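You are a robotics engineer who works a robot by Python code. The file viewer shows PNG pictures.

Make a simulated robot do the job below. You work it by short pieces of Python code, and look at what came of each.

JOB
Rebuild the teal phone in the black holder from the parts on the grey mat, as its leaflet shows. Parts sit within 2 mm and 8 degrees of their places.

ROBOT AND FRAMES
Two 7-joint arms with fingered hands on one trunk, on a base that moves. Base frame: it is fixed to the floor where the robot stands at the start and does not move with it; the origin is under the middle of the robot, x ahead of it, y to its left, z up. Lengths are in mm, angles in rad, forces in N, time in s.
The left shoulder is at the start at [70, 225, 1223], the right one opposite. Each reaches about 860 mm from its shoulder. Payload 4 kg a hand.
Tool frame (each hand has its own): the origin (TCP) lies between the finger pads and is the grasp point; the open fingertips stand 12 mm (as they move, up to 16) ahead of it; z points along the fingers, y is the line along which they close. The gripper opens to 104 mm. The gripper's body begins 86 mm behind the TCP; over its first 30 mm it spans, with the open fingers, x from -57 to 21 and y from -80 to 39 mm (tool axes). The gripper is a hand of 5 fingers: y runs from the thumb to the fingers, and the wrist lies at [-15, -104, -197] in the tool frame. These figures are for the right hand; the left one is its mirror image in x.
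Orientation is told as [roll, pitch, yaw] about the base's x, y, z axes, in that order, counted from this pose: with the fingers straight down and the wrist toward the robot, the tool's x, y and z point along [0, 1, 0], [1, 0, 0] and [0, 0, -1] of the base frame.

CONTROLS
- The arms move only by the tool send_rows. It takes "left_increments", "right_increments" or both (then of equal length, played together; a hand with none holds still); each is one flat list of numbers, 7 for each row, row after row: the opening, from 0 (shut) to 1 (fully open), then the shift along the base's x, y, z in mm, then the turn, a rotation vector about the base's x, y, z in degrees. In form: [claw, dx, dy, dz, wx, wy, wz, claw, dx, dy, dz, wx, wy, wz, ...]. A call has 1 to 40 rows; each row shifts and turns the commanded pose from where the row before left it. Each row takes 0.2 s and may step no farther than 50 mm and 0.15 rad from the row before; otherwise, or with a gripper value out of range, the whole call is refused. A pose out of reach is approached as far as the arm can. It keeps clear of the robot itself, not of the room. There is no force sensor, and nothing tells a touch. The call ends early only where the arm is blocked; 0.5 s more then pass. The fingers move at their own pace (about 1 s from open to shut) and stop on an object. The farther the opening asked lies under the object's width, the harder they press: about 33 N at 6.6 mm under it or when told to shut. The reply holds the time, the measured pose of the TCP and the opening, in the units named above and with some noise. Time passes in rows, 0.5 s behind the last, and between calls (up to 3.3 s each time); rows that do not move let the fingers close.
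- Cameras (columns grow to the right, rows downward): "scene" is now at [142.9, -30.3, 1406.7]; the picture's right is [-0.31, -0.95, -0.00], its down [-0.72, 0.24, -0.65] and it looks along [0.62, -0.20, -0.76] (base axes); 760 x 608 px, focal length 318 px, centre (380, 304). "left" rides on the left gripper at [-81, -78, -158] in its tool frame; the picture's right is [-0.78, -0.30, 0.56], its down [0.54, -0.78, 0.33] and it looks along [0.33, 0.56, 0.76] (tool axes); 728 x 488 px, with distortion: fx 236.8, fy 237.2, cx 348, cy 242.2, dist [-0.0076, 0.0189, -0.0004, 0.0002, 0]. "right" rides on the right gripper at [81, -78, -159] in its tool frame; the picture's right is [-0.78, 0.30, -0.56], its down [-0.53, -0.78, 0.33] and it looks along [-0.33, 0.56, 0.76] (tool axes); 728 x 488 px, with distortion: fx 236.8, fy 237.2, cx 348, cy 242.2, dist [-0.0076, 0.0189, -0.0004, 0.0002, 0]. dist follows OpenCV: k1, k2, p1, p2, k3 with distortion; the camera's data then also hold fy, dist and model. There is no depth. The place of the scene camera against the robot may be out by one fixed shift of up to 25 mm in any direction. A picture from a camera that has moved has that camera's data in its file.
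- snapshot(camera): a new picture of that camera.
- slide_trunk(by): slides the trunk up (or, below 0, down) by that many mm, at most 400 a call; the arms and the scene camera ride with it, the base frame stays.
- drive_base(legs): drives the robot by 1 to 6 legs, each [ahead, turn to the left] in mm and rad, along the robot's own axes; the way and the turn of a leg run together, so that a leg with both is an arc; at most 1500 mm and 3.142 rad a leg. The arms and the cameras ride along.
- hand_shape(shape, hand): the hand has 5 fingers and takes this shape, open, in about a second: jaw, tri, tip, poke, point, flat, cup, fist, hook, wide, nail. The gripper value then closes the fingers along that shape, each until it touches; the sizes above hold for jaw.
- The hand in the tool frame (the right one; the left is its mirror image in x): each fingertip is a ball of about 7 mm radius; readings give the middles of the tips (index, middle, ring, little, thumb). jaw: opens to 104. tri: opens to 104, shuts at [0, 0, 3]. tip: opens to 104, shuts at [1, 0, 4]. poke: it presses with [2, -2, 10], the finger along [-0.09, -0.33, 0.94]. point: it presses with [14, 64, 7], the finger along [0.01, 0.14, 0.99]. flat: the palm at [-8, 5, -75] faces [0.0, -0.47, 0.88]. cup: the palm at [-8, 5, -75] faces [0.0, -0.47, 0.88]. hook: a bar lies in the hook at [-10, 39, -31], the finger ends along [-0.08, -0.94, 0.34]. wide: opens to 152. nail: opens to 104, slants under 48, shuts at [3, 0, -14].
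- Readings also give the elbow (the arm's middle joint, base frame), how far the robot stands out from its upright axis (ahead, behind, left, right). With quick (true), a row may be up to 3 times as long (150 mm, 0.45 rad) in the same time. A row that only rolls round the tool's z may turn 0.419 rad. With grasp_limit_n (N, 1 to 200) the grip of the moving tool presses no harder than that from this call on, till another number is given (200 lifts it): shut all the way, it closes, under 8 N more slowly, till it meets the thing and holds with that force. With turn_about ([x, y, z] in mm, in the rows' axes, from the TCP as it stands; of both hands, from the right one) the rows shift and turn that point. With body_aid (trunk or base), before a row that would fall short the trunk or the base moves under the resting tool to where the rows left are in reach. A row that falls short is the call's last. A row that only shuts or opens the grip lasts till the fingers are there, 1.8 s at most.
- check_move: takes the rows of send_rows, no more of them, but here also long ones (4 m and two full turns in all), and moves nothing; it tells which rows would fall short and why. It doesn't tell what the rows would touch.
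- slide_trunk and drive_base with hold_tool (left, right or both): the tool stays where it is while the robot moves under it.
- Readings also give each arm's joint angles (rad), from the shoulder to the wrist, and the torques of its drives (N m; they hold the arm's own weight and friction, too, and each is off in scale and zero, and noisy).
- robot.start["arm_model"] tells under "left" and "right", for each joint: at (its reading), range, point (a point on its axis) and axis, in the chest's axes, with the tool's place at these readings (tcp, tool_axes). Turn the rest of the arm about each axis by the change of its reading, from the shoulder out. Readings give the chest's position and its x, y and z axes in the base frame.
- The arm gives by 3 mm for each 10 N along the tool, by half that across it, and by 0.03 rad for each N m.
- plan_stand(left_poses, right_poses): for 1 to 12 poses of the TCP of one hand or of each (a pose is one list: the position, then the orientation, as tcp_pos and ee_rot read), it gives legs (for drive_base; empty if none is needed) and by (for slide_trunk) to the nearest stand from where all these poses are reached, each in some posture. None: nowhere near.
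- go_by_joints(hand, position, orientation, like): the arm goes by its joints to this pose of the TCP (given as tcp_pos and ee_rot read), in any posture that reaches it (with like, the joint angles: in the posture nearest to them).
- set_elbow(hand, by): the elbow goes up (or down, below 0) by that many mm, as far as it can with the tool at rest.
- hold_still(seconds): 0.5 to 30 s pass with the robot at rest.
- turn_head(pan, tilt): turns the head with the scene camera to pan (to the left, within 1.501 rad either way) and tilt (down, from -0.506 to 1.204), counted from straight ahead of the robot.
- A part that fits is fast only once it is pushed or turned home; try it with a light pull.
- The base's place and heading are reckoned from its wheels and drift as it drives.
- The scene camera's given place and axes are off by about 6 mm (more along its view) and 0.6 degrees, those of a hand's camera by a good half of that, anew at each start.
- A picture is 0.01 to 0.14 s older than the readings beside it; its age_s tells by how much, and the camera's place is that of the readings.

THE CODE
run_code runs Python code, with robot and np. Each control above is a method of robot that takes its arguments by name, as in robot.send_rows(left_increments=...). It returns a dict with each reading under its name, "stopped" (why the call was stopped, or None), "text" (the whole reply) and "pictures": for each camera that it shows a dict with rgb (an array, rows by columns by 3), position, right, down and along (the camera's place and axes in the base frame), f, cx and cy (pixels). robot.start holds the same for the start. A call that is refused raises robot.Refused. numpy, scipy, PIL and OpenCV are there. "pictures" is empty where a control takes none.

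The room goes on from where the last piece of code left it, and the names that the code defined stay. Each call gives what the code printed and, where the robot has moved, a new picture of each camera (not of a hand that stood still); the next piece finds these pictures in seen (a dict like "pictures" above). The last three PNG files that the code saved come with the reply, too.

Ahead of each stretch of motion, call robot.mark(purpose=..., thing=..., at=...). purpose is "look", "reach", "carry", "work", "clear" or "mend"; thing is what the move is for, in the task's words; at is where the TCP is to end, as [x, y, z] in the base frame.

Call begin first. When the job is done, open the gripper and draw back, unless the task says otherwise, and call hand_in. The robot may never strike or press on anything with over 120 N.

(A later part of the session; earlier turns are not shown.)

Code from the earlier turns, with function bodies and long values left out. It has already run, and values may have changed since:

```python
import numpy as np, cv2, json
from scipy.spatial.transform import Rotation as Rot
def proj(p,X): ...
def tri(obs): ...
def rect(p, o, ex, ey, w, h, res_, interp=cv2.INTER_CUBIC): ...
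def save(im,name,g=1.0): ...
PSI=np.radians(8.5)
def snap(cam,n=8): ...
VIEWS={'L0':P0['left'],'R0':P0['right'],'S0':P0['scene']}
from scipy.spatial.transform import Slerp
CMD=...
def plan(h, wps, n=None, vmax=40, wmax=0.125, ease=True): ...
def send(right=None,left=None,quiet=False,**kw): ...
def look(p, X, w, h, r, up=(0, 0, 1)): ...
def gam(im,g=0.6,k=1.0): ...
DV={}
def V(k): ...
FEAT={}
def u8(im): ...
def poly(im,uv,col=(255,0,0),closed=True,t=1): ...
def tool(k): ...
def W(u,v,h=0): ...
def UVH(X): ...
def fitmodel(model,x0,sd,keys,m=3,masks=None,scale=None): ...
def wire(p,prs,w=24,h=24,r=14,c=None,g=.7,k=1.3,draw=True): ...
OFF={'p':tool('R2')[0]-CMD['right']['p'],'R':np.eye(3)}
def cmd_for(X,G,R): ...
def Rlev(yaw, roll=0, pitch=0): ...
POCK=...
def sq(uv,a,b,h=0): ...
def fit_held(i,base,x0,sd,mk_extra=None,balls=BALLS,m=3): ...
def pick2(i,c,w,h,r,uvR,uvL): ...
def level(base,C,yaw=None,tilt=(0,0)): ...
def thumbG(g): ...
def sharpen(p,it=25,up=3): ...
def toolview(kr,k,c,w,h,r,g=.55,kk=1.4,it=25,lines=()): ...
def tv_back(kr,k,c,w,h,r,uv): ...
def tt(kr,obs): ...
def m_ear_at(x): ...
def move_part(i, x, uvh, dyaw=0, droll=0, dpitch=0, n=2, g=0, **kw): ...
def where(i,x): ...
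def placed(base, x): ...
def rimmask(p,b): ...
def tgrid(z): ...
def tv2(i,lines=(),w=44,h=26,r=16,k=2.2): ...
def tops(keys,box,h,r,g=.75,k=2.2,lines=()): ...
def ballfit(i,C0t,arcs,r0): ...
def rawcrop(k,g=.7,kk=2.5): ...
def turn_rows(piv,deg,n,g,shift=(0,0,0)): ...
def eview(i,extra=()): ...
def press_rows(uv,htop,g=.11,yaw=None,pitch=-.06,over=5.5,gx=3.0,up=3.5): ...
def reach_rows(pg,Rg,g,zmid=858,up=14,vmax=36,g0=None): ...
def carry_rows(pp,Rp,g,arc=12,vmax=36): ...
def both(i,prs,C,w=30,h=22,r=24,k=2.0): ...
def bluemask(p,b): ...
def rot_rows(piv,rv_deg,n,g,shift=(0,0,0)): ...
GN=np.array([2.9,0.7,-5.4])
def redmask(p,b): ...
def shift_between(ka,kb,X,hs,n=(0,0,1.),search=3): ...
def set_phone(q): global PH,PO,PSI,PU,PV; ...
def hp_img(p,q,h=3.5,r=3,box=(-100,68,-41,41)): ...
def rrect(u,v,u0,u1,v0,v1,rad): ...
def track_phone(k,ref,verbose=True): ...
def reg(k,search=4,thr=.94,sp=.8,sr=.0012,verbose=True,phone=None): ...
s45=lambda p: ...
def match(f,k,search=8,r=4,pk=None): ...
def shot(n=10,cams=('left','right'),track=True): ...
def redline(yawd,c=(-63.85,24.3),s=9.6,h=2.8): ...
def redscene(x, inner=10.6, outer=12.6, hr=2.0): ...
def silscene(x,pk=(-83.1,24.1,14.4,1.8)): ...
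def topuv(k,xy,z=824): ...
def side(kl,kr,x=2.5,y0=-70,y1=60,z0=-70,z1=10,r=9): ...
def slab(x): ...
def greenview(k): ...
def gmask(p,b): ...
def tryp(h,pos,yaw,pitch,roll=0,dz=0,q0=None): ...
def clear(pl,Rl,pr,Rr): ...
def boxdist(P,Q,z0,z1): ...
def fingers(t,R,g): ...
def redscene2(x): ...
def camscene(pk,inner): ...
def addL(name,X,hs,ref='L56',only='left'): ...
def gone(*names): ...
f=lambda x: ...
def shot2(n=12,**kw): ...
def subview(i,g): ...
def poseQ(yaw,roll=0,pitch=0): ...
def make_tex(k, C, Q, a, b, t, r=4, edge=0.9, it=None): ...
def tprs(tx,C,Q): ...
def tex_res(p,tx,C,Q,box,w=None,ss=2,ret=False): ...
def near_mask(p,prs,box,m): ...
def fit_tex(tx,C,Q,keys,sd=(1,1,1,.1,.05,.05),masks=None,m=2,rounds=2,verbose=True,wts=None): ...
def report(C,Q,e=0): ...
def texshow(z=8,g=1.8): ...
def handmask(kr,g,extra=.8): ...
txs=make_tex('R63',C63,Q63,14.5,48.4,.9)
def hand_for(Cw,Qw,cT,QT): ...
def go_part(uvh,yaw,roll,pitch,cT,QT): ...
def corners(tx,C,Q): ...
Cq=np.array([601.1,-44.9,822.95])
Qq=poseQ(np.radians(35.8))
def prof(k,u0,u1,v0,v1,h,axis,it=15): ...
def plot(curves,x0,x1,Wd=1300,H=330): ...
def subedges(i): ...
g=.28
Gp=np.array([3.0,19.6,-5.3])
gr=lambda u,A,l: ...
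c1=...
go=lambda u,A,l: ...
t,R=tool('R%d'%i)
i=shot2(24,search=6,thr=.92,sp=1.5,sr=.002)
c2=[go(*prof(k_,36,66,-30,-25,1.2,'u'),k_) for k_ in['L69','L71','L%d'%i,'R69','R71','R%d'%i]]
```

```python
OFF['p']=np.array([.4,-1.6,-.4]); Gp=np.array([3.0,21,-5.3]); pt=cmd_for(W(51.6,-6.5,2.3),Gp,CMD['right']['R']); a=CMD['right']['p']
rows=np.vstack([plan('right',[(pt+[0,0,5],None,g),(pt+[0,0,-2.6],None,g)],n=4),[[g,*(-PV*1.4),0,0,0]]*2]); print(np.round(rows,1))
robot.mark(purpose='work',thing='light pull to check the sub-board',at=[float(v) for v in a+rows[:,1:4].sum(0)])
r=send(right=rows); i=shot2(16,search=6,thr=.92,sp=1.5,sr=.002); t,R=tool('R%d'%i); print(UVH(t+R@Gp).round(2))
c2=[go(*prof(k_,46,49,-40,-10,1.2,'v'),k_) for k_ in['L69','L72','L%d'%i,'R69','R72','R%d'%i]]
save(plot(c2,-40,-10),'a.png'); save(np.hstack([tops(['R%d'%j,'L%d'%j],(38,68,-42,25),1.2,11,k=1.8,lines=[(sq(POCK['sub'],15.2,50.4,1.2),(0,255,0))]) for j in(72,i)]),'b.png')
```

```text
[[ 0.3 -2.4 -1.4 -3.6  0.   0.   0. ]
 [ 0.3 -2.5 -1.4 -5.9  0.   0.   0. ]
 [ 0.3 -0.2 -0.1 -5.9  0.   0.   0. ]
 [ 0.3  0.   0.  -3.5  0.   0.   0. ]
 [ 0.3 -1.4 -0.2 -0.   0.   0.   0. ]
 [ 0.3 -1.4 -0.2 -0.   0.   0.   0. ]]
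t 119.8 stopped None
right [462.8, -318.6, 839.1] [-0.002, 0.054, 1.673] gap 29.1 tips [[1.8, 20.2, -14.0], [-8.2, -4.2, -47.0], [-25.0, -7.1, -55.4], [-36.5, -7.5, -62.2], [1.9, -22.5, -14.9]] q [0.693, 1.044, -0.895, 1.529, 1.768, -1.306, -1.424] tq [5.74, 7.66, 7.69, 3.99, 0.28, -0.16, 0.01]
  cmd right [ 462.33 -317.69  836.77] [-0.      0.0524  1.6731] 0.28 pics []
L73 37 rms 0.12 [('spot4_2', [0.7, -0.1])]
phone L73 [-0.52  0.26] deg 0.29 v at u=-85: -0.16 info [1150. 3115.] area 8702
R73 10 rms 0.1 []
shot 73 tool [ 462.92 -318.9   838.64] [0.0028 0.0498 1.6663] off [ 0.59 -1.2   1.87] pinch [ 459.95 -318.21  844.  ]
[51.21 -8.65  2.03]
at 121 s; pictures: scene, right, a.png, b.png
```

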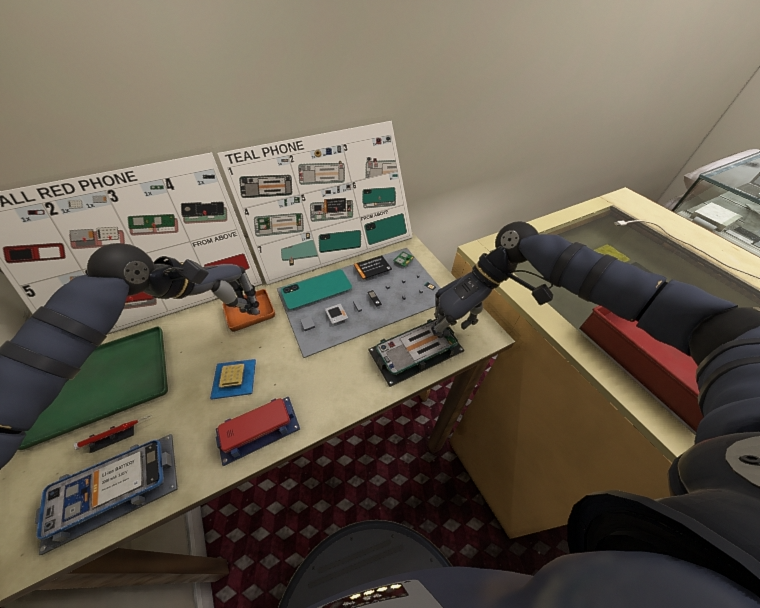

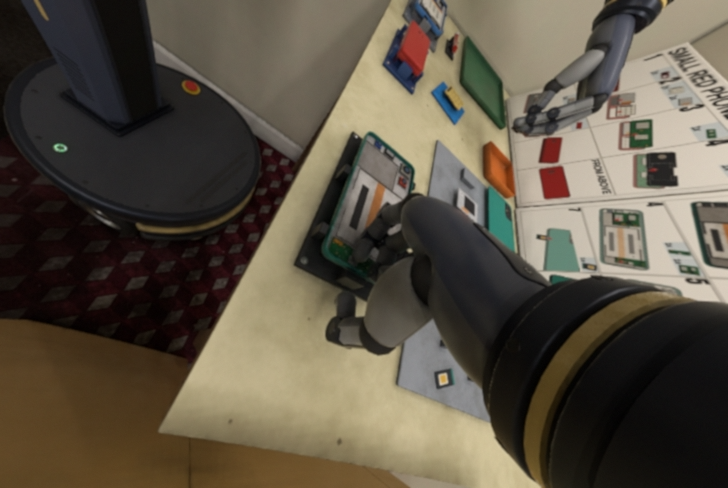

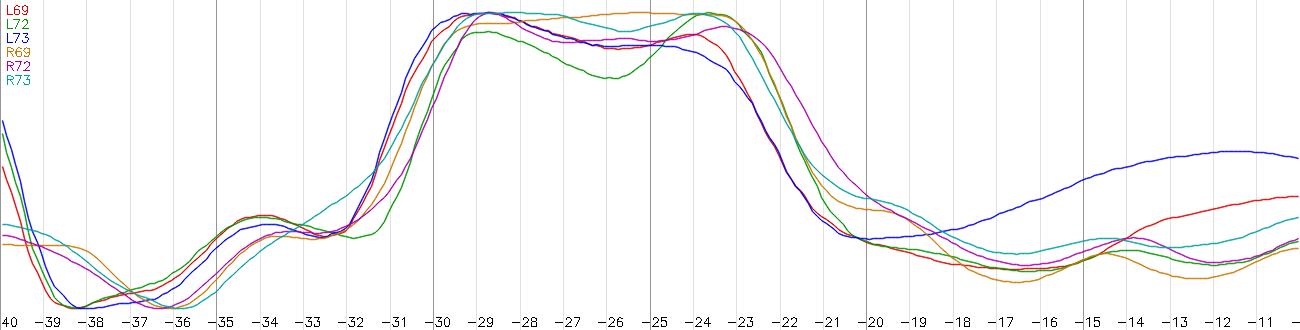

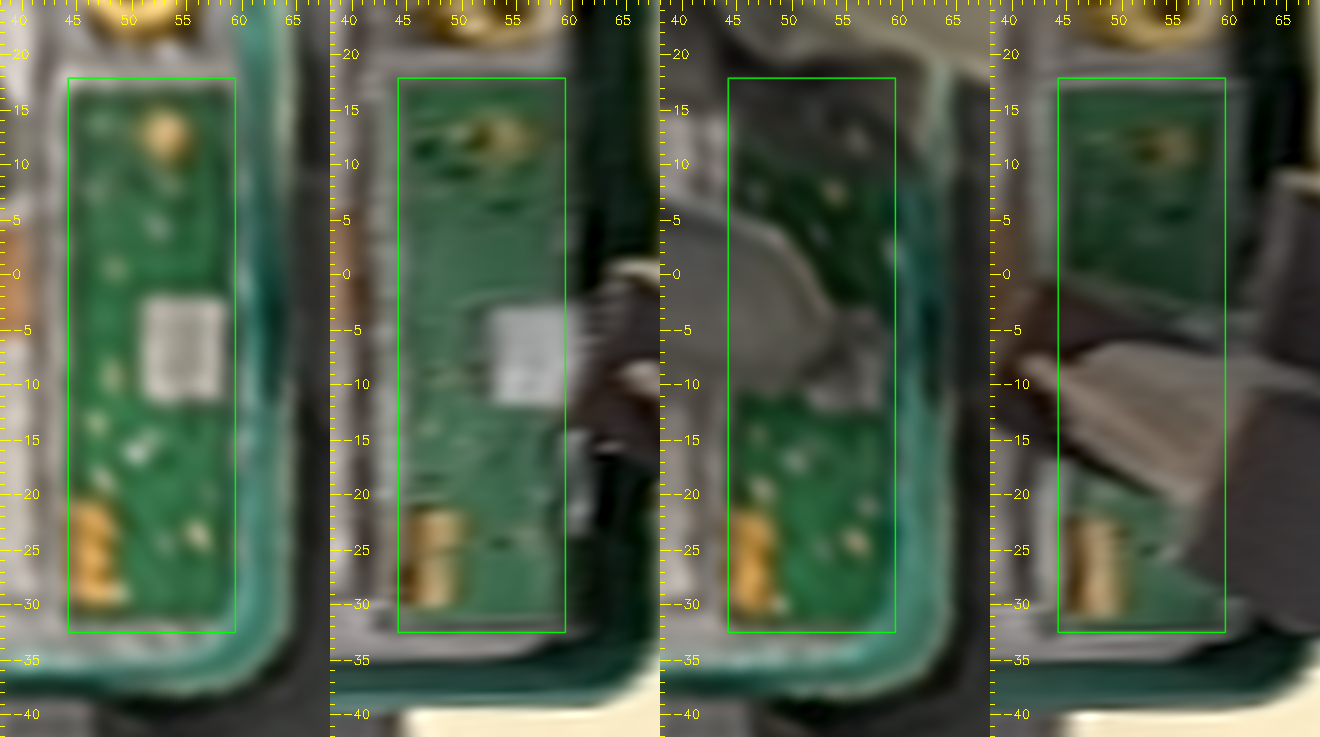

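```python
Cm=np.array([720,-299,830.]); cand=[]
for k in VIEWS:
    if k[0]=='R' and k in DV:
        p=V(k); uv=proj(p,Cm)[0]; d=(Cm-p['position'])@np.array(p['along'])
        if 0<uv[0]<728 and 0<uv[1]<488 and d>0: cand.append((k,p['position'].round().tolist(),uv.round().tolist()))
print(cand)
ks=['L47b','L1','L72','R1','R2','R0']
ims=[look(sharpen(V(k),20 if k[0]=='R' else 6),Cm,90,72,5.5)[0] for k in ks]
save(gam(np.clip(np.vstack([np.hstack(ims[:3]),np.hstack(ims[3:])]),0,255),.7,1.6),'a.png')
```

```text
[('R0', [350.0, -353.0, 1218.0], [276.0, 151.0]), ('R1', [412.0, -223.0, 1084.0], [373.0, 195.0]), ('R2', [452.0, -229.0, 1038.0], [381.0, 193.0]), ('R3', [510.0, -239.0, 983.0], [392.0, 194.0]), ('R4', [511.0, -240.0, 985.0], [390.0, 194.0]), ('R5', [510.0, -240.0, 986.0], [390.0, 194.0]), ('R6', [510.0, -240.0, 1008.0], [376.0, 203.0]), ('R7', [378.0, -250.0, 997.0], [391.0, 176.0]), ('R8', [379.0, -250.0, 991.0], [394.0, 174.0]), ('R9', [379.0, -250.0, 992.0], [394.0, 174.0]), ('R10', [412.0, -228.0, 997.0], [412.0, 165.0]), ('R11', [512.0, -181.0, 985.0], [411.0, 206.0]), ('R12', [512.0, -181.0, 986.0], [410.0, 206.0]), ('R13', [356.0, -86.0, 1005.0], [456.0, 182.0]), ('R14', [361.0, -81.0, 1000.0], [454.0, 174.0]), ('R15', [360.0, -82.0, 1000.0], [454.0, 173.0]), ('R16', [359.0, -82.0, 999.0], [455.0, 173.0]), ('R17', [361.0, -81.0, 998.0], [451.0, 170.0]), ('R18', [351.0, -94.0, 997.0], [465.0, 191.0]), ('R19', [352.0, -94.0, 997.0], [465.0, 190.0]), ('R20', [341.0, -112.0, 997.0], [481.0, 219.0]), ('R21', [342.0, -112.0, 996.0], [481.0, 219.0]), ('R22', [341.0, -112.0, 996.0], [481.0, 219.0]), ('R24', [346.0, -103.0, 992.0], [469.0, 220.0]), ('R25', [563.0, -249.0, 986.0], [360.0, 211.0]), ('R26', [564.0, -248.0, 985.0], [361.0, 212.0]), ('R27', [563.0, -248.0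, 1007.0], [349.0, 221.0]), ('R28', [333.0, -96.0, 1004.0], [464.0, 189.0]), ('R29', [334.0, -96.0, 998.0], [467.0, 188.0]), ('R30', [334.0, -96.0, 998.0], [467.0, 188.0]), ('R31', [333.0, -96.0, 999.0], [467.0, 187.0]), ('R32', [333.0, -96.0, 998.0], [467.0, 188.0]), ('R33', [333.0, -96.0, 998.0], [467.0, 188.0]), ('R34', [343.0, -94.0, 1004.0], [477.0, 183.0]), ('R35', [327.0, -98.0, 994.0], [461.0, 193.0]), ('R36', [327.0, -97.0, 994.0], [461.0, 193.0]), ('R37', [338.0, -97.0, 995.0], [462.0, 198.0]), ('R38', [545.0, -209.0, 977.0], [388.0, 236.0]), ('R39', [545.0, -208.0, 978.0], [389.0, 237.0]), ('R40', [368.0, -114.0, 995.0], [444.0, 205.0]), ('R41', [368.0, -114.0, 991.0], [445.0, 203.0]), ('R42', [368.0, -113.0, 991.0], [445.0, 203.0]), ('R43', [358.0, -116.0, 984.0], [438.0, 208.0]), ('R44', [358.0, -116.0, 983.0], [439.0, 207.0]), ('R45', [360.0, -115.0, 989.0], [436.0, 211.0]), ('R46', [384.0, -114.0, 994.0], [452.0, 210.0]), ('R47', [537.0, -166.0, 978.0], [418.0, 258.0]), ('R48', [537.0, -166.0, 978.0], [418.0, 258.0]), ('R49', [537.0, -166.0, 986.0], [412.0, 261.0]), ('R50', [363.0, -97.0, 994.0], [453.0, 211.0]), ('R51', [362.0, -98.0, 992.0], [456.0, 215.0]), ('R52', [356.0, -99.0, 987.0], [452.0, 217.0]), ('R53', [356.0, -100.0, 987.0], [452.0, 217.0]), ('R54', [356.0, -101.0, 986.0], [452.0, 217.0]), ('R55', [380.0, -96.0, 995.0], [461.0, 217.0]), ('R66', [401.0, -355.0, 1013.0], [494.0, 397.0]), ('R67', [405.0, -352.0, 1013.0], [502.0, 399.0]), ('R68', [405.0, -353.0, 1012.0], [501.0, 404.0]), ('R69', [405.0, -353.0, 1012.0], [501.0, 403.0]), ('R70', [393.0, -397.0, 1001.0], [510.0, 393.0]), ('R71', [394.0, -399.0, 1001.0], [508.0, 391.0]), ('R72', [400.0, -397.0, 1020.0], [492.0, 388.0]), ('R73', [392.0, -400.0, 1002.0], [511.0, 390.0])]
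at 121 s; pictures: a.png
```

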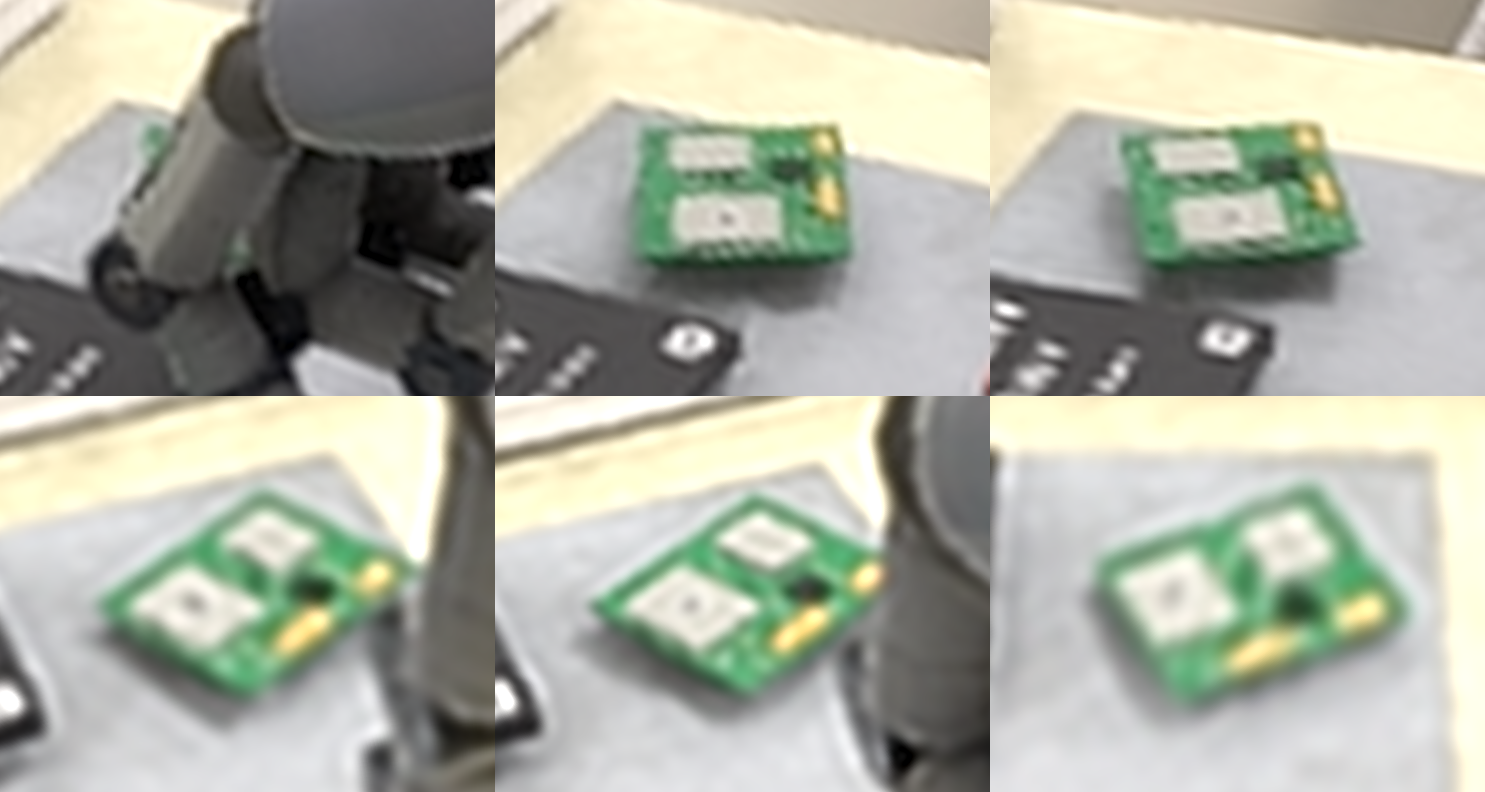

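```python
def lk(k,px,off,w=90,h=72,r=5.5):
    p=V(k); _,to,back=look(p,Cm,w,h,r); return (p,back([px[0]-off[0],px[1]-off[1]])[0])
o={'L1':(495,0),'L72':(990,0),'R1':(0,396),'R2':(495,396),'R0':(990,396)}
cs={'NL':{'L1':(637,258),'L72':(1146,258),'R1':(100,605),'R2':(587,604),'R0':(1094,560)},
'NR':{'L1':(853,255),'L72':(1362,243),'R1':(247,697),'R2':(750,693),'R0':(1183,705)},
'FR':{'L1':(840,124),'L72':(1320,122),'R1':(418,568),'R0':(1411,614)},
'FL':{'L1':(642,126),'L72':(1119,134),'R1':(262,486),'R2':(753,490),'R0':(1314,480)}}
MC={}
for n_,d in cs.items():
    X,e=tri([lk(k,px,o[k]) for k,px in d.items()]); MC[n_]=X; print(n_,X.round(1),np.array(e).tolist())
print([round(np.linalg.norm(MC[a]-MC[b]),1) for a,b in(('NL','NR'),('NR','FR'),('FR','FL'),('FL','NL'))])
xm0=np.r_[np.mean(list(MC.values()),0),np.arctan2(*((MC['FL']+MC['FR']-MC['NL']-MC['NR'])[[1,0]])),0,0,37.5,46.5,1.0]
def gm(p,b):
    I=p['rgb0'][b[1]:b[3],b[0]:b[2]]; inner=np.zeros(I.shape[:2],np.uint8); x=xm0.copy(); x[6]-=7; x[7]-=7
    cv2.fillConvexPoly(inner,np.round(proj(p,slab(x)[0][1])-b[:2]).astype(np.int32),1); gold=cv2.dilate((((I[...,0]-I[...,2])>25)&(I[...,0]-I[...,1]>6)).astype(np.uint8),np.ones((3,3),np.uint8))
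    return 1.-np.maximum(inner,gold)
xm,e=fitmodel(slab,xm0,[2,2,2,.1,.1,.1,1,1,.2],[greenview(k) for k in['L1','L72','L55b','R1','R0']],m=2,masks=gm)
print(xm.round(2),np.degrees(xm[3:6]).round(1),e); print(slab(xm)[0][1].round(1))
ims=[wire(sharpen(V(k),20 if k[0]=='R' else 6),slab(xm),80,64,6,None,.7,1.6) for k in ['L55b','L72','R1','R2','R0','R14']]
save(np.vstack([np.hstack(ims[:3]),np.hstack(ims[3:])]),'a.png')
```

```text
NL [ 723.9 -271.8  830. ] [[-0.2, -0.2], [0.0, 0.3], [-0.1, -0.5], [0.3, 0.4], [-0.1, 0.2]]
NR [ 692.1 -293.   830.3] [[0.1, 0.0], [-0.0, 0.4], [0.4, 0.3], [-0.0, -0.1], [-0.1, -0.4]]
FR [ 718.9 -331.   830.9] [[0.2, 0.1], [-0.1, -0.1], [-0.0, -0.1], [0.1, -0.0]]
FL [ 750.3 -309.3  831. ] [[-0.1, -0.1], [0.0, -0.1], [-0.1, -0.1], [-0.1, 0.1], [-0.0, 0.1]]
[np.float64(38.1), np.float64(46.4), np.float64(38.2), np.float64(45.8)]
[ 7.2256e+02 -3.0204e+02  8.2970e+02 -9.6000e-01  0.0000e+00  4.0000e-02
  3.7990e+01  4.6570e+01  3.5000e+00] [-54.8   0.    2.2] 6.279237122796513
[[ 724.7 -272.1  830.6]
 [ 693.6 -294.   830.6]
 [ 720.5 -332.   828.8]
 [ 751.5 -310.1  828.8]]
at 121 s; pictures: a.png
```

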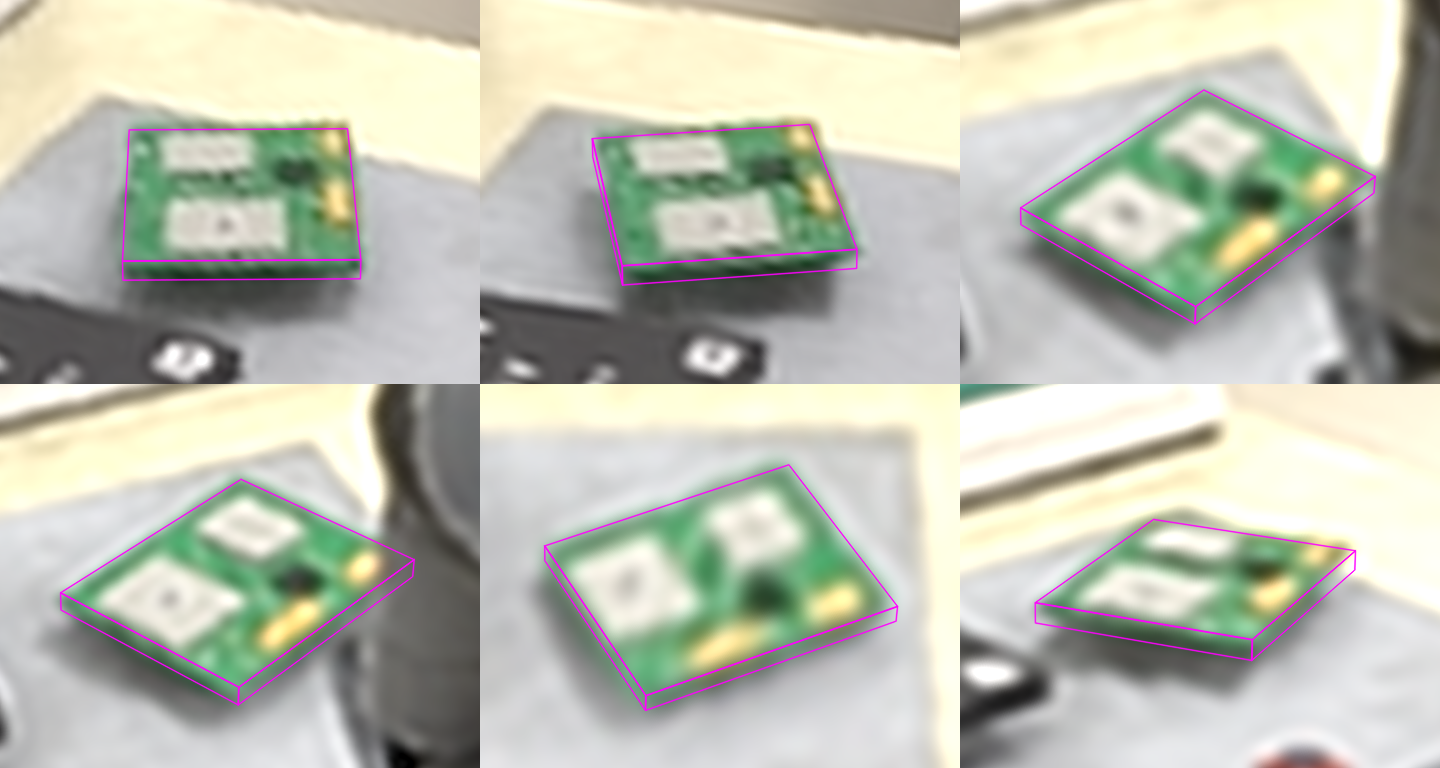

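```python
Cmb=np.array([721.3,-301.3,830.65]); Qmb=poseQ(np.radians(-55)); txm=make_tex('R1',Cmb,Qmb,38.1,46.2,.9,edge=1.2)
g=.415; Rg=Rlev(np.radians(31)); OFF['p']=np.array([-.1,-.8,-1.3]); pg=cmd_for([721.3,-301.3,835],GN,Rg); a=CMD['right']['p']; sl=Slerp([0,1],Rot.from_matrix([CMD['right']['R'],Rg]))
rows=plan('right',[(a+[1,0,14],None,.3),((a+pg)/2*[1,1,0]+[0,0,866],sl(.5).as_matrix(),.38),(pg+[-4,0,11],sl(.98).as_matrix(),g),(pg,Rg,g)],vmax=38,wmax=.14); print(np.round(rows,1))
robot.mark(purpose='reach',thing='main board',at=[float(v) for v in pg])
r=send(right=rows,grasp_limit_n=3); i=shot2(20,search=6,thr=.9,sp=1.5,sr=.002)
gap=r['right_finger_gap']; C,Q=fit_tex(txm,Cmb,Qmb,['R%d'%i,'L%d'%i,'R1','L1'],sd=(1,1,1,.01,.01,.03),masks=lambda p,b,hm=handmask('R%d'%i,gap):hm(p,b) if p['position'][0]>513 and abs(p['position'][2]-1084)>3 else np.ones((b[3]-b[1],b[2]-b[0])))
save(np.hstack([wire(sharpen(V(c+str(i)),20 if c=='R' else 6),tprs(txm,C,Q),90,76,7.5,None,.7,1.8) for c in 'RL']),'a.png')
```

```text
[[ 0.3  0.3  0.   8.6  0.   0.   0. ]
 [ 0.3  1.8  0.   6.9  0.1 -0.  -1.7]
 [ 0.3 11.1  0.6  4.4  0.2 -0.1 -5.4]
 [ 0.3 24.2  1.3  4.1  0.3 -0.1 -6.3]
 [ 0.4 34.5  1.9  3.1  0.3 -0.2 -7. ]
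 [ 0.4 37.7  2.1  1.7  0.3 -0.2 -7.4]
 [ 0.4 32.8  1.9  0.   0.3 -0.2 -7.5]
 [ 0.4 35.3  2.1 -2.8  0.3 -0.2 -7.3]
 [ 0.4 33.7  2.1 -5.1  0.3 -0.2 -6.9]
 [ 0.4 25.8  1.5 -6.4  0.3 -0.1 -6.3]
 [ 0.4 15.1  0.7 -6.5  0.2 -0.1 -5.4]
 [ 0.4  5.8  0.1 -6.7  0.1 -0.1 -2.8]
 [ 0.4  2.   0.  -7.3  0.  -0.  -0.8]]
t 123.9 stopped None
right [723.0, -303.4, 830.0] [0.002, 0.001, 0.544] gap 42.9 tips [[2.0, 27.8, -14.4], [-8.2, -4.2, -47.0], [-25.0, -7.1, -55.4], [-36.5, -7.5, -62.2], [1.0, -29.2, -14.7]] q [1.058, 0.492, -0.939, 0.634, 1.407, -0.871, -0.672] tq [11.33, 3.53, 5.32, 6.27, 0.22, 0.43, 0.06]
  cmd right [ 722.29 -303.35  830.9 ] [0.     0.     0.5411] 0.415 pics []
L74 37 rms 0.1 []
phone L74 [-0.56  0.28] deg 0.31 v at u=-85: -0.18 info [1116. 3542.] area 10069
R74 11 rms 0.23 [('main2', [0.7, -0.5])]
shot 74 tool [ 722.48 -303.08  828.59] [ 0.0067 -0.0012  0.544 ] off [ 0.19  0.26 -2.31] pinch [ 721.6  -300.27  834.01]
top centre [ 719.97 -300.8   831.69] uvh [ 98.35 249.11  -9.17] yaw -53.99 (to phone -63.75) left-up 0.6 far-down 0.9 err 9.1
at 124 s; pictures: scene, right, a.png
```

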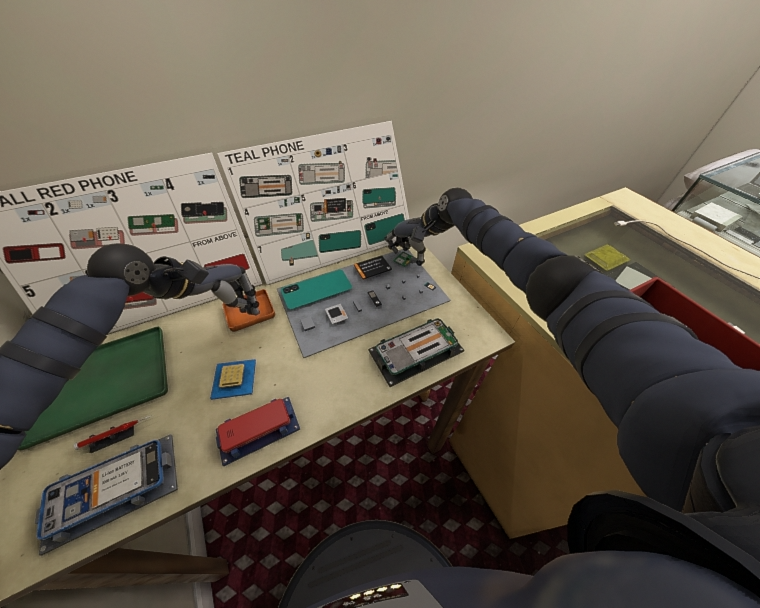

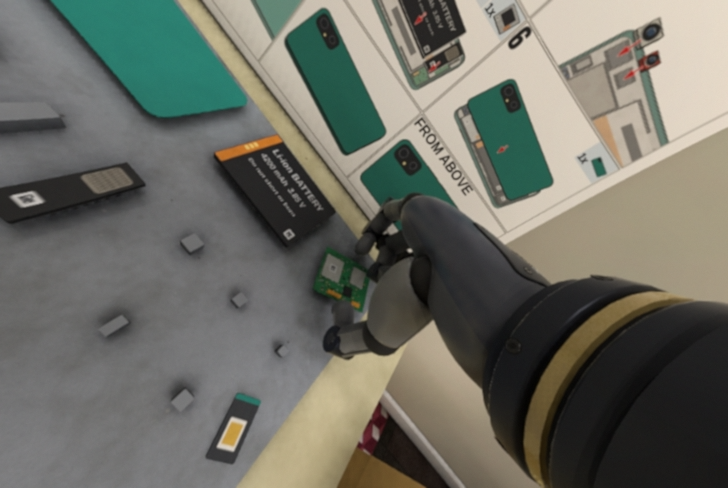

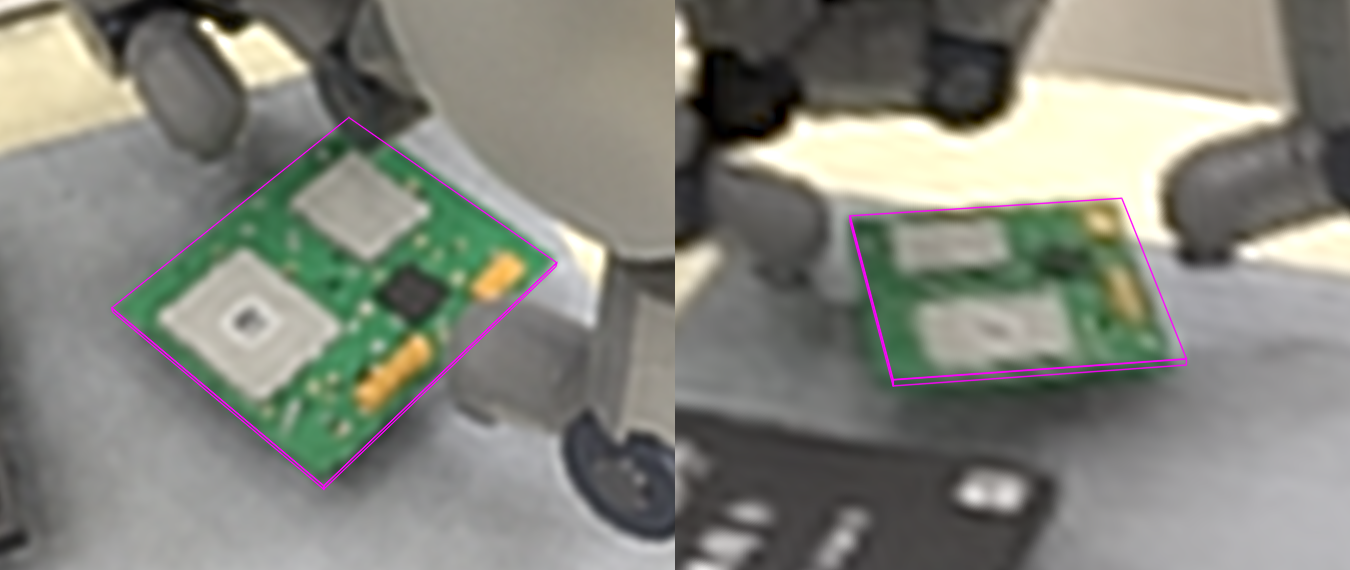

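```python
def nailout(kr,gap):
    t,R=tool(kr); out=[]
    for sg,xa,xb_ in((1,-1,7),(-1,-3.2,6.8)):
        y=.5+sg*(gap/2+1.6); out.append((t+np.array([[xa,y,-5.4],[xb_,y,-5.4],[xb_,y+sg*5,-5.4],[xa,y+sg*5,-5.4]])@R.T,))
    return out
A=[]
for j,gp in((47,18.2),(74,42.9)):
    t,R=tool('R%d'%j); no=nailout('R%d'%j,gp); row=[]
    for c in 'LR':
        for sg in(1,-1):
            row.append(wire(sharpen(V(c+str(j)),20 if c=='R' else 8),no,22,22,15,t+R@np.array([2.5,sg*(gp/2+5),-9]),.6,2.2))
    A.append(np.hstack(row))
save(np.vstack(A),'a.png')
xm0=np.r_[721.3,-301.3,830.65,np.radians(-55),0,0,38,46.2,.9]
ims=[]
for k in['R74','L74','R1']:
    p=sharpen(V(k),20 if k[0]=='R' else 5); a_,b_,r_=48,56,9
    im=u8(gam(rect(p,Cmb+Qmb[:,0]*b_/2+Qmb[:,1]*a_/2,-Qmb[:,1],-Qmb[:,0],a_,b_,r_,cv2.INTER_LANCZOS4).clip(0,255),.7,1.8))
    poly(im,(np.array([[-19,-23.1],[19,-23.1],[19,23.1],[-19,23.1]])+[a_/2,b_/2])*r_-.5,(255,0,255)); ims.append(im)
save(np.hstack(ims),'b.png')
```

```text
at 124 s; pictures: a.png, b.png
```

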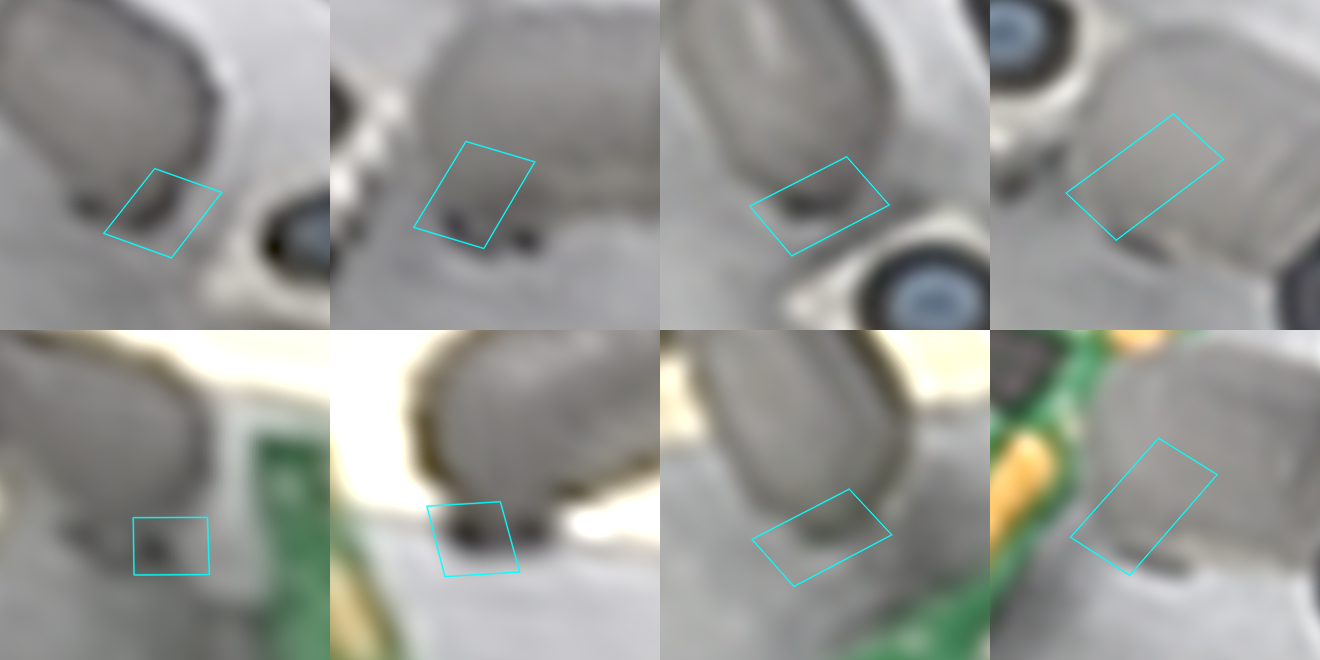

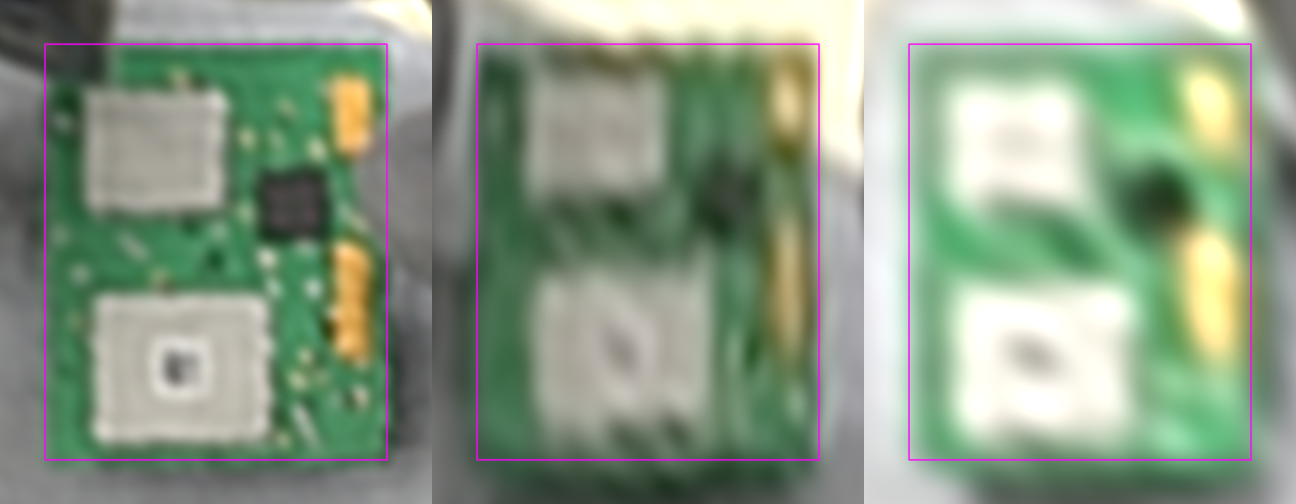

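```python
txm=make_tex('R74',Cmb+Qmb@[-.15,-.1,0],Qmb,38.2,46.5,.9,edge=.8); txm['T'][:18,:32]=txm['T'][4:10,40:56].mean((0,1))
r=send(right=[[g,-.5,-.9,-2.4,0,0,0],[g,0,0,-1.7,0,0,0]]); i=shot2(20,search=6,thr=.9,sp=1.5,sr=.002)
save(np.hstack([wire(sharpen(V(c+str(i)),20 if c=='R' else 6),tprs(txm,Cmb,Qmb)+nailout('R%d'%i,42.9),80,66,8.5,None,.7,1.8) for c in 'RL']),'a.png')
```

```text
t 124.6 stopped None
right [721.3, -304.1, 826.7] [0.002, 0.001, 0.544] gap 42.9 tips [[2.0, 27.8, -14.4], [-9.3, -4.4, -46.5], [-25.0, -7.1, -55.4], [-36.5, -7.5, -62.2], [1.0, -29.2, -14.7]] q [1.052, 0.489, -0.935, 0.625, 1.41, -0.867, -0.684] tq [11.39, 2.52, 6.05, 5.86, 0.34, 0.44, -0.06]
  cmd right [ 721.79 -304.25  826.8 ] [0.     0.     0.5411] 0.415 pics []
L75 37 rms 0.1 [('ris5', [-0.5, 0.1])]
phone L75 [-0.56  0.28] deg 0.3 v at u=-85: -0.17 info [1089. 3414.] area 9833
R75 8 rms 0.14 []
shot 75 tool [ 721.61 -304.48  824.71] [ 0.005  -0.0019  0.5433] off [-0.19 -0.23 -2.09] pinch [ 720.71 -301.66  830.12]
at 125 s; pictures: scene, right, a.png
```

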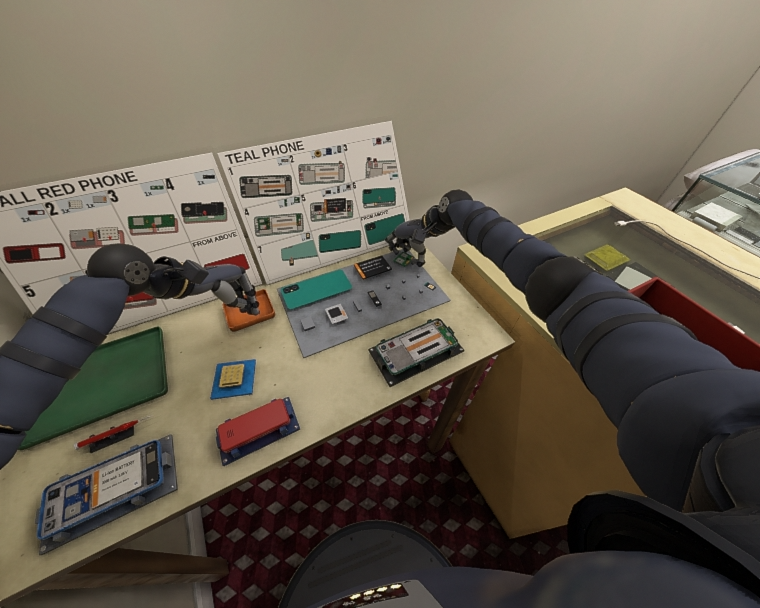

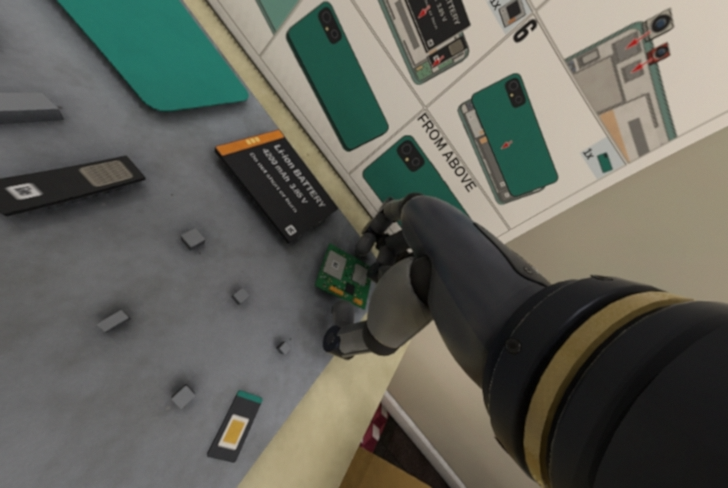

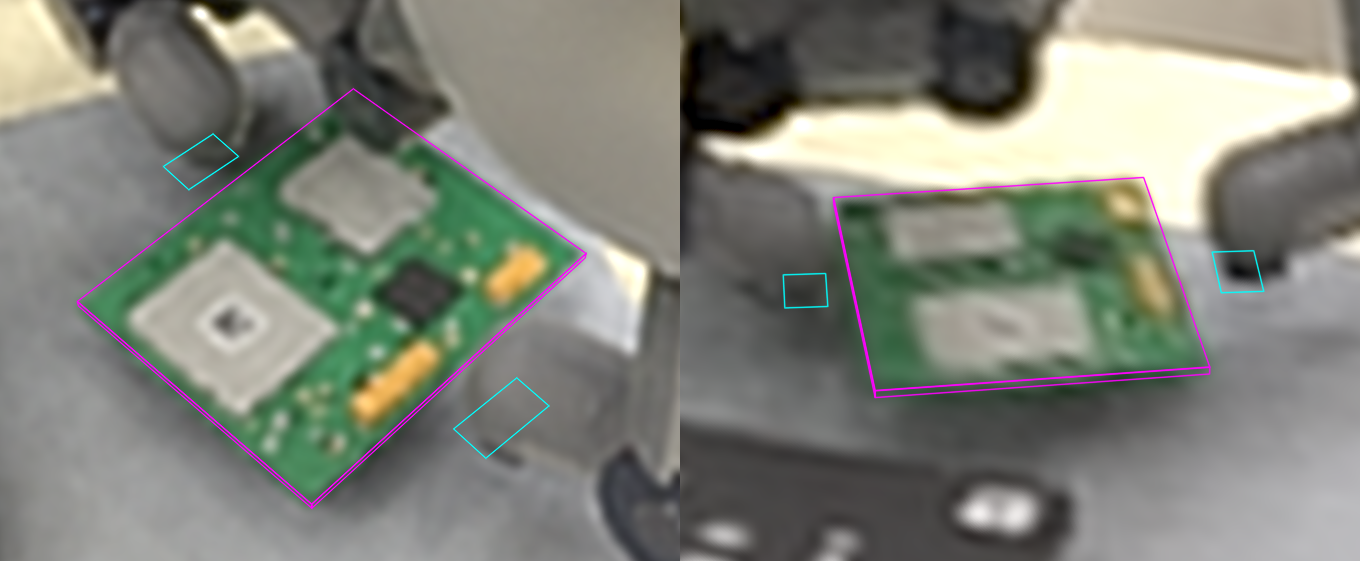

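```python
gone('main1','main2')
r=send(right=[[.38,.3,.3,-.3,0,0,0],[.348,0,0,0,0,0,0],[.305,0,0,0,0,0,0]],grasp_limit_n=4); i=shot2(20,search=6,thr=.9,sp=1.5,sr=.002); gap=r['right_finger_gap']
C,Q=fit_tex(txm,Cmb,Qmb,['R%d'%i],sd=(1,1,.2,.02,.02,.05),masks=handmask('R%d'%i,gap))
save(np.hstack([wire(sharpen(V(c+str(i)),20 if c=='R' else 6),tprs(txm,C,Q)+nailout('R%d'%i,gap),80,66,8.5,None,.7,1.8) for c in 'RL']),'a.png')
```

```text
t 126.1 stopped None
right [722.1, -304.1, 826.2] [0.002, 0.001, 0.544] gap 33.4 tips [[1.7, 22.8, -14.4], [-8.7, -4.1, -50.3], [-24.4, -7.4, -58.8], [-36.1, -7.8, -65.0], [1.3, -24.7, -14.4]] q [1.054, 0.487, -0.935, 0.621, 1.408, -0.866, -0.684] tq [11.47, 2.31, 5.54, 6.73, 0.34, 0.38, 0.08]
  cmd right [ 722.09 -303.95  826.5 ] [0.     0.     0.5411] 0.305 pics []
L76 36 rms 0.09 []
phone L76 [-0.58  0.3 ] deg 0.31 v at u=-85: -0.15 info [1043. 3315.] area 9644
R76 7 rms 0.08 []
shot 76 tool [ 721.91 -303.78  824.62] [ 0.0048 -0.0019  0.5431] off [-0.18  0.17 -1.88] pinch [ 721.02 -300.96  830.04]
top centre [ 719.93 -300.74  831.03] uvh [ 98.32 249.06  -9.83] yaw -55.84 (to phone -65.60) left-up -0.4 far-down 0.4 err 3.3
at 126 s; pictures: scene, right, a.png
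```

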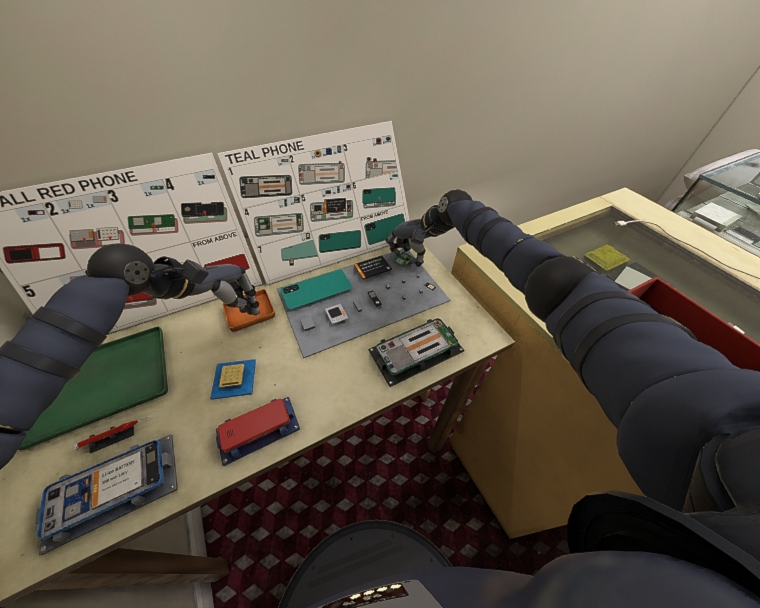

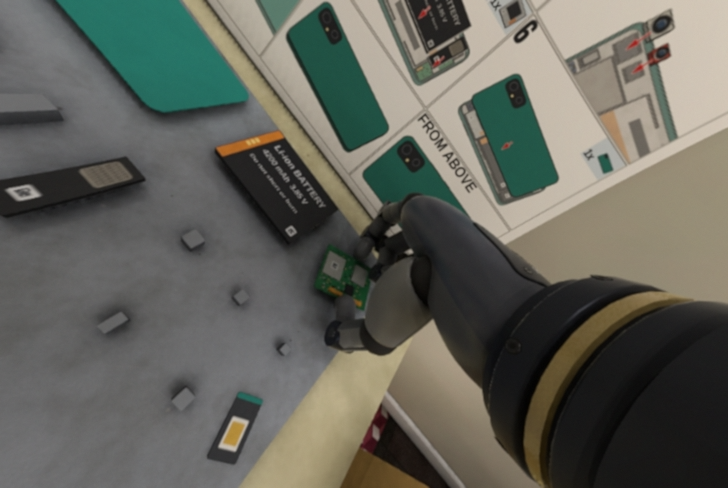

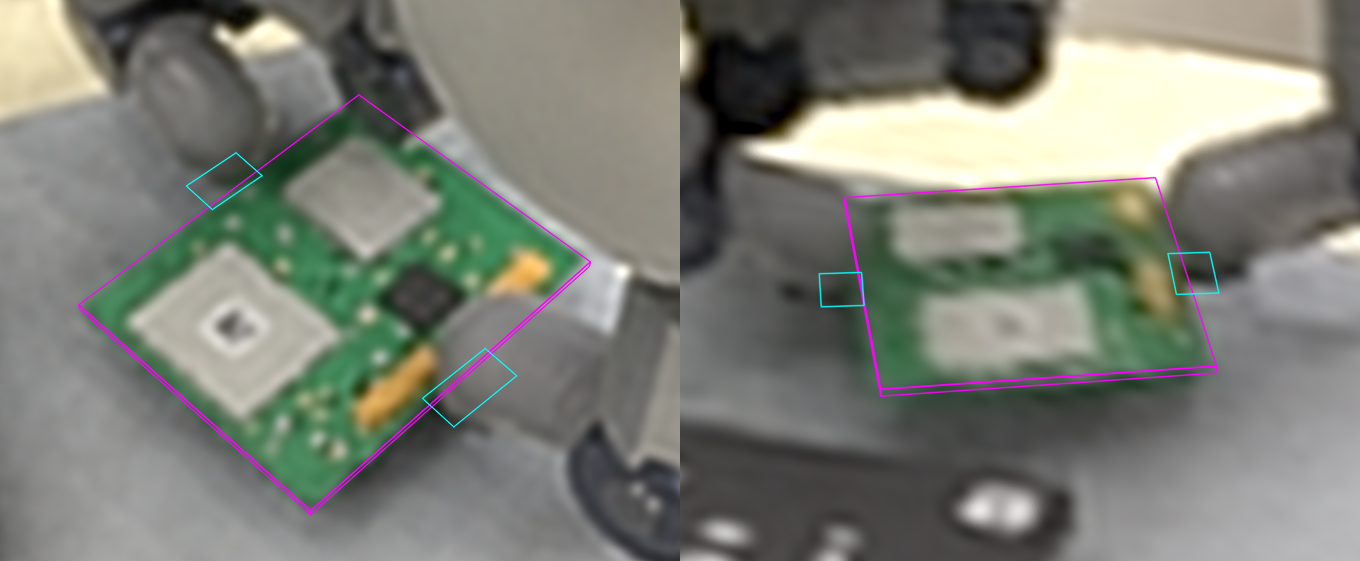

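```python
g=.27; robot.mark(purpose='carry',thing='main board',at=[float(v) for v in W(-63,-10.5,5)])
r=send(right=[[g,0,0,0,0,0,0],[g,0,0,3,0,0,0],[g,0,0,5,0,0,0]]); i=shot2(20,search=6,thr=.9,sp=1.5,sr=.002); gap=r['right_finger_gap']
t0,R0_=tool('R76'); t,R=tool('R%d'%i)
C,Q=fit_tex(txm,C+t-t0,Q,['R%d'%i,'L%d'%i],sd=(1,1,1,.05,.08,.05),masks=handmask('R%d'%i,gap),wts=[1,.5]); cT,QT=R.T@(C-t),R.T@Q; print(cT.round(2))
save(np.hstack([wire(sharpen(V(c+str(i)),20 if c=='R' else 6),tprs(txm,C,Q)+nailout('R%d'%i,gap),80,66,8.5,None,.7,1.8) for c in 'RL']),'a.png')
```

```text
t 127.1 stopped None
right [722.2, -303.9, 836.5] [0.002, 0.001, 0.544] gap 33.4 tips [[1.9, 23.9, -13.0], [-9.1, -3.9, -54.8], [-25.2, -6.3, -62.7], [-35.8, -6.6, -68.4], [1.3, -24.7, -14.4]] q [1.059, 0.501, -0.937, 0.653, 1.4, -0.88, -0.658] tq [11.85, 2.8, 5.7, 6.14, 0.3, 0.31, 0.0]
  cmd right [ 722.09 -303.95  834.5 ] [0.     0.     0.5411] 0.27 pics []
L77 36 rms 0.09 []
phone L77 [-0.55  0.3 ] deg 0.31 v at u=-85: -0.15 info [ 998. 3327.] area 9500
R77 9 rms 0.1 []
shot 77 tool [ 722.09 -303.89  833.45] [ 0.0058 -0.0018  0.544 ] off [-0.01  0.05 -1.05] pinch [ 721.19 -301.08  838.87]
top centre [ 720.01 -300.43  839.61] uvh [ 97.99 249.2   -1.26] yaw -56.53 (to phone -66.28) left-up -0.4 far-down -1.1 err 3.5
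[ 4.08  0.03 -6.13]
at 127 s; pictures: scene, right, a.png
```

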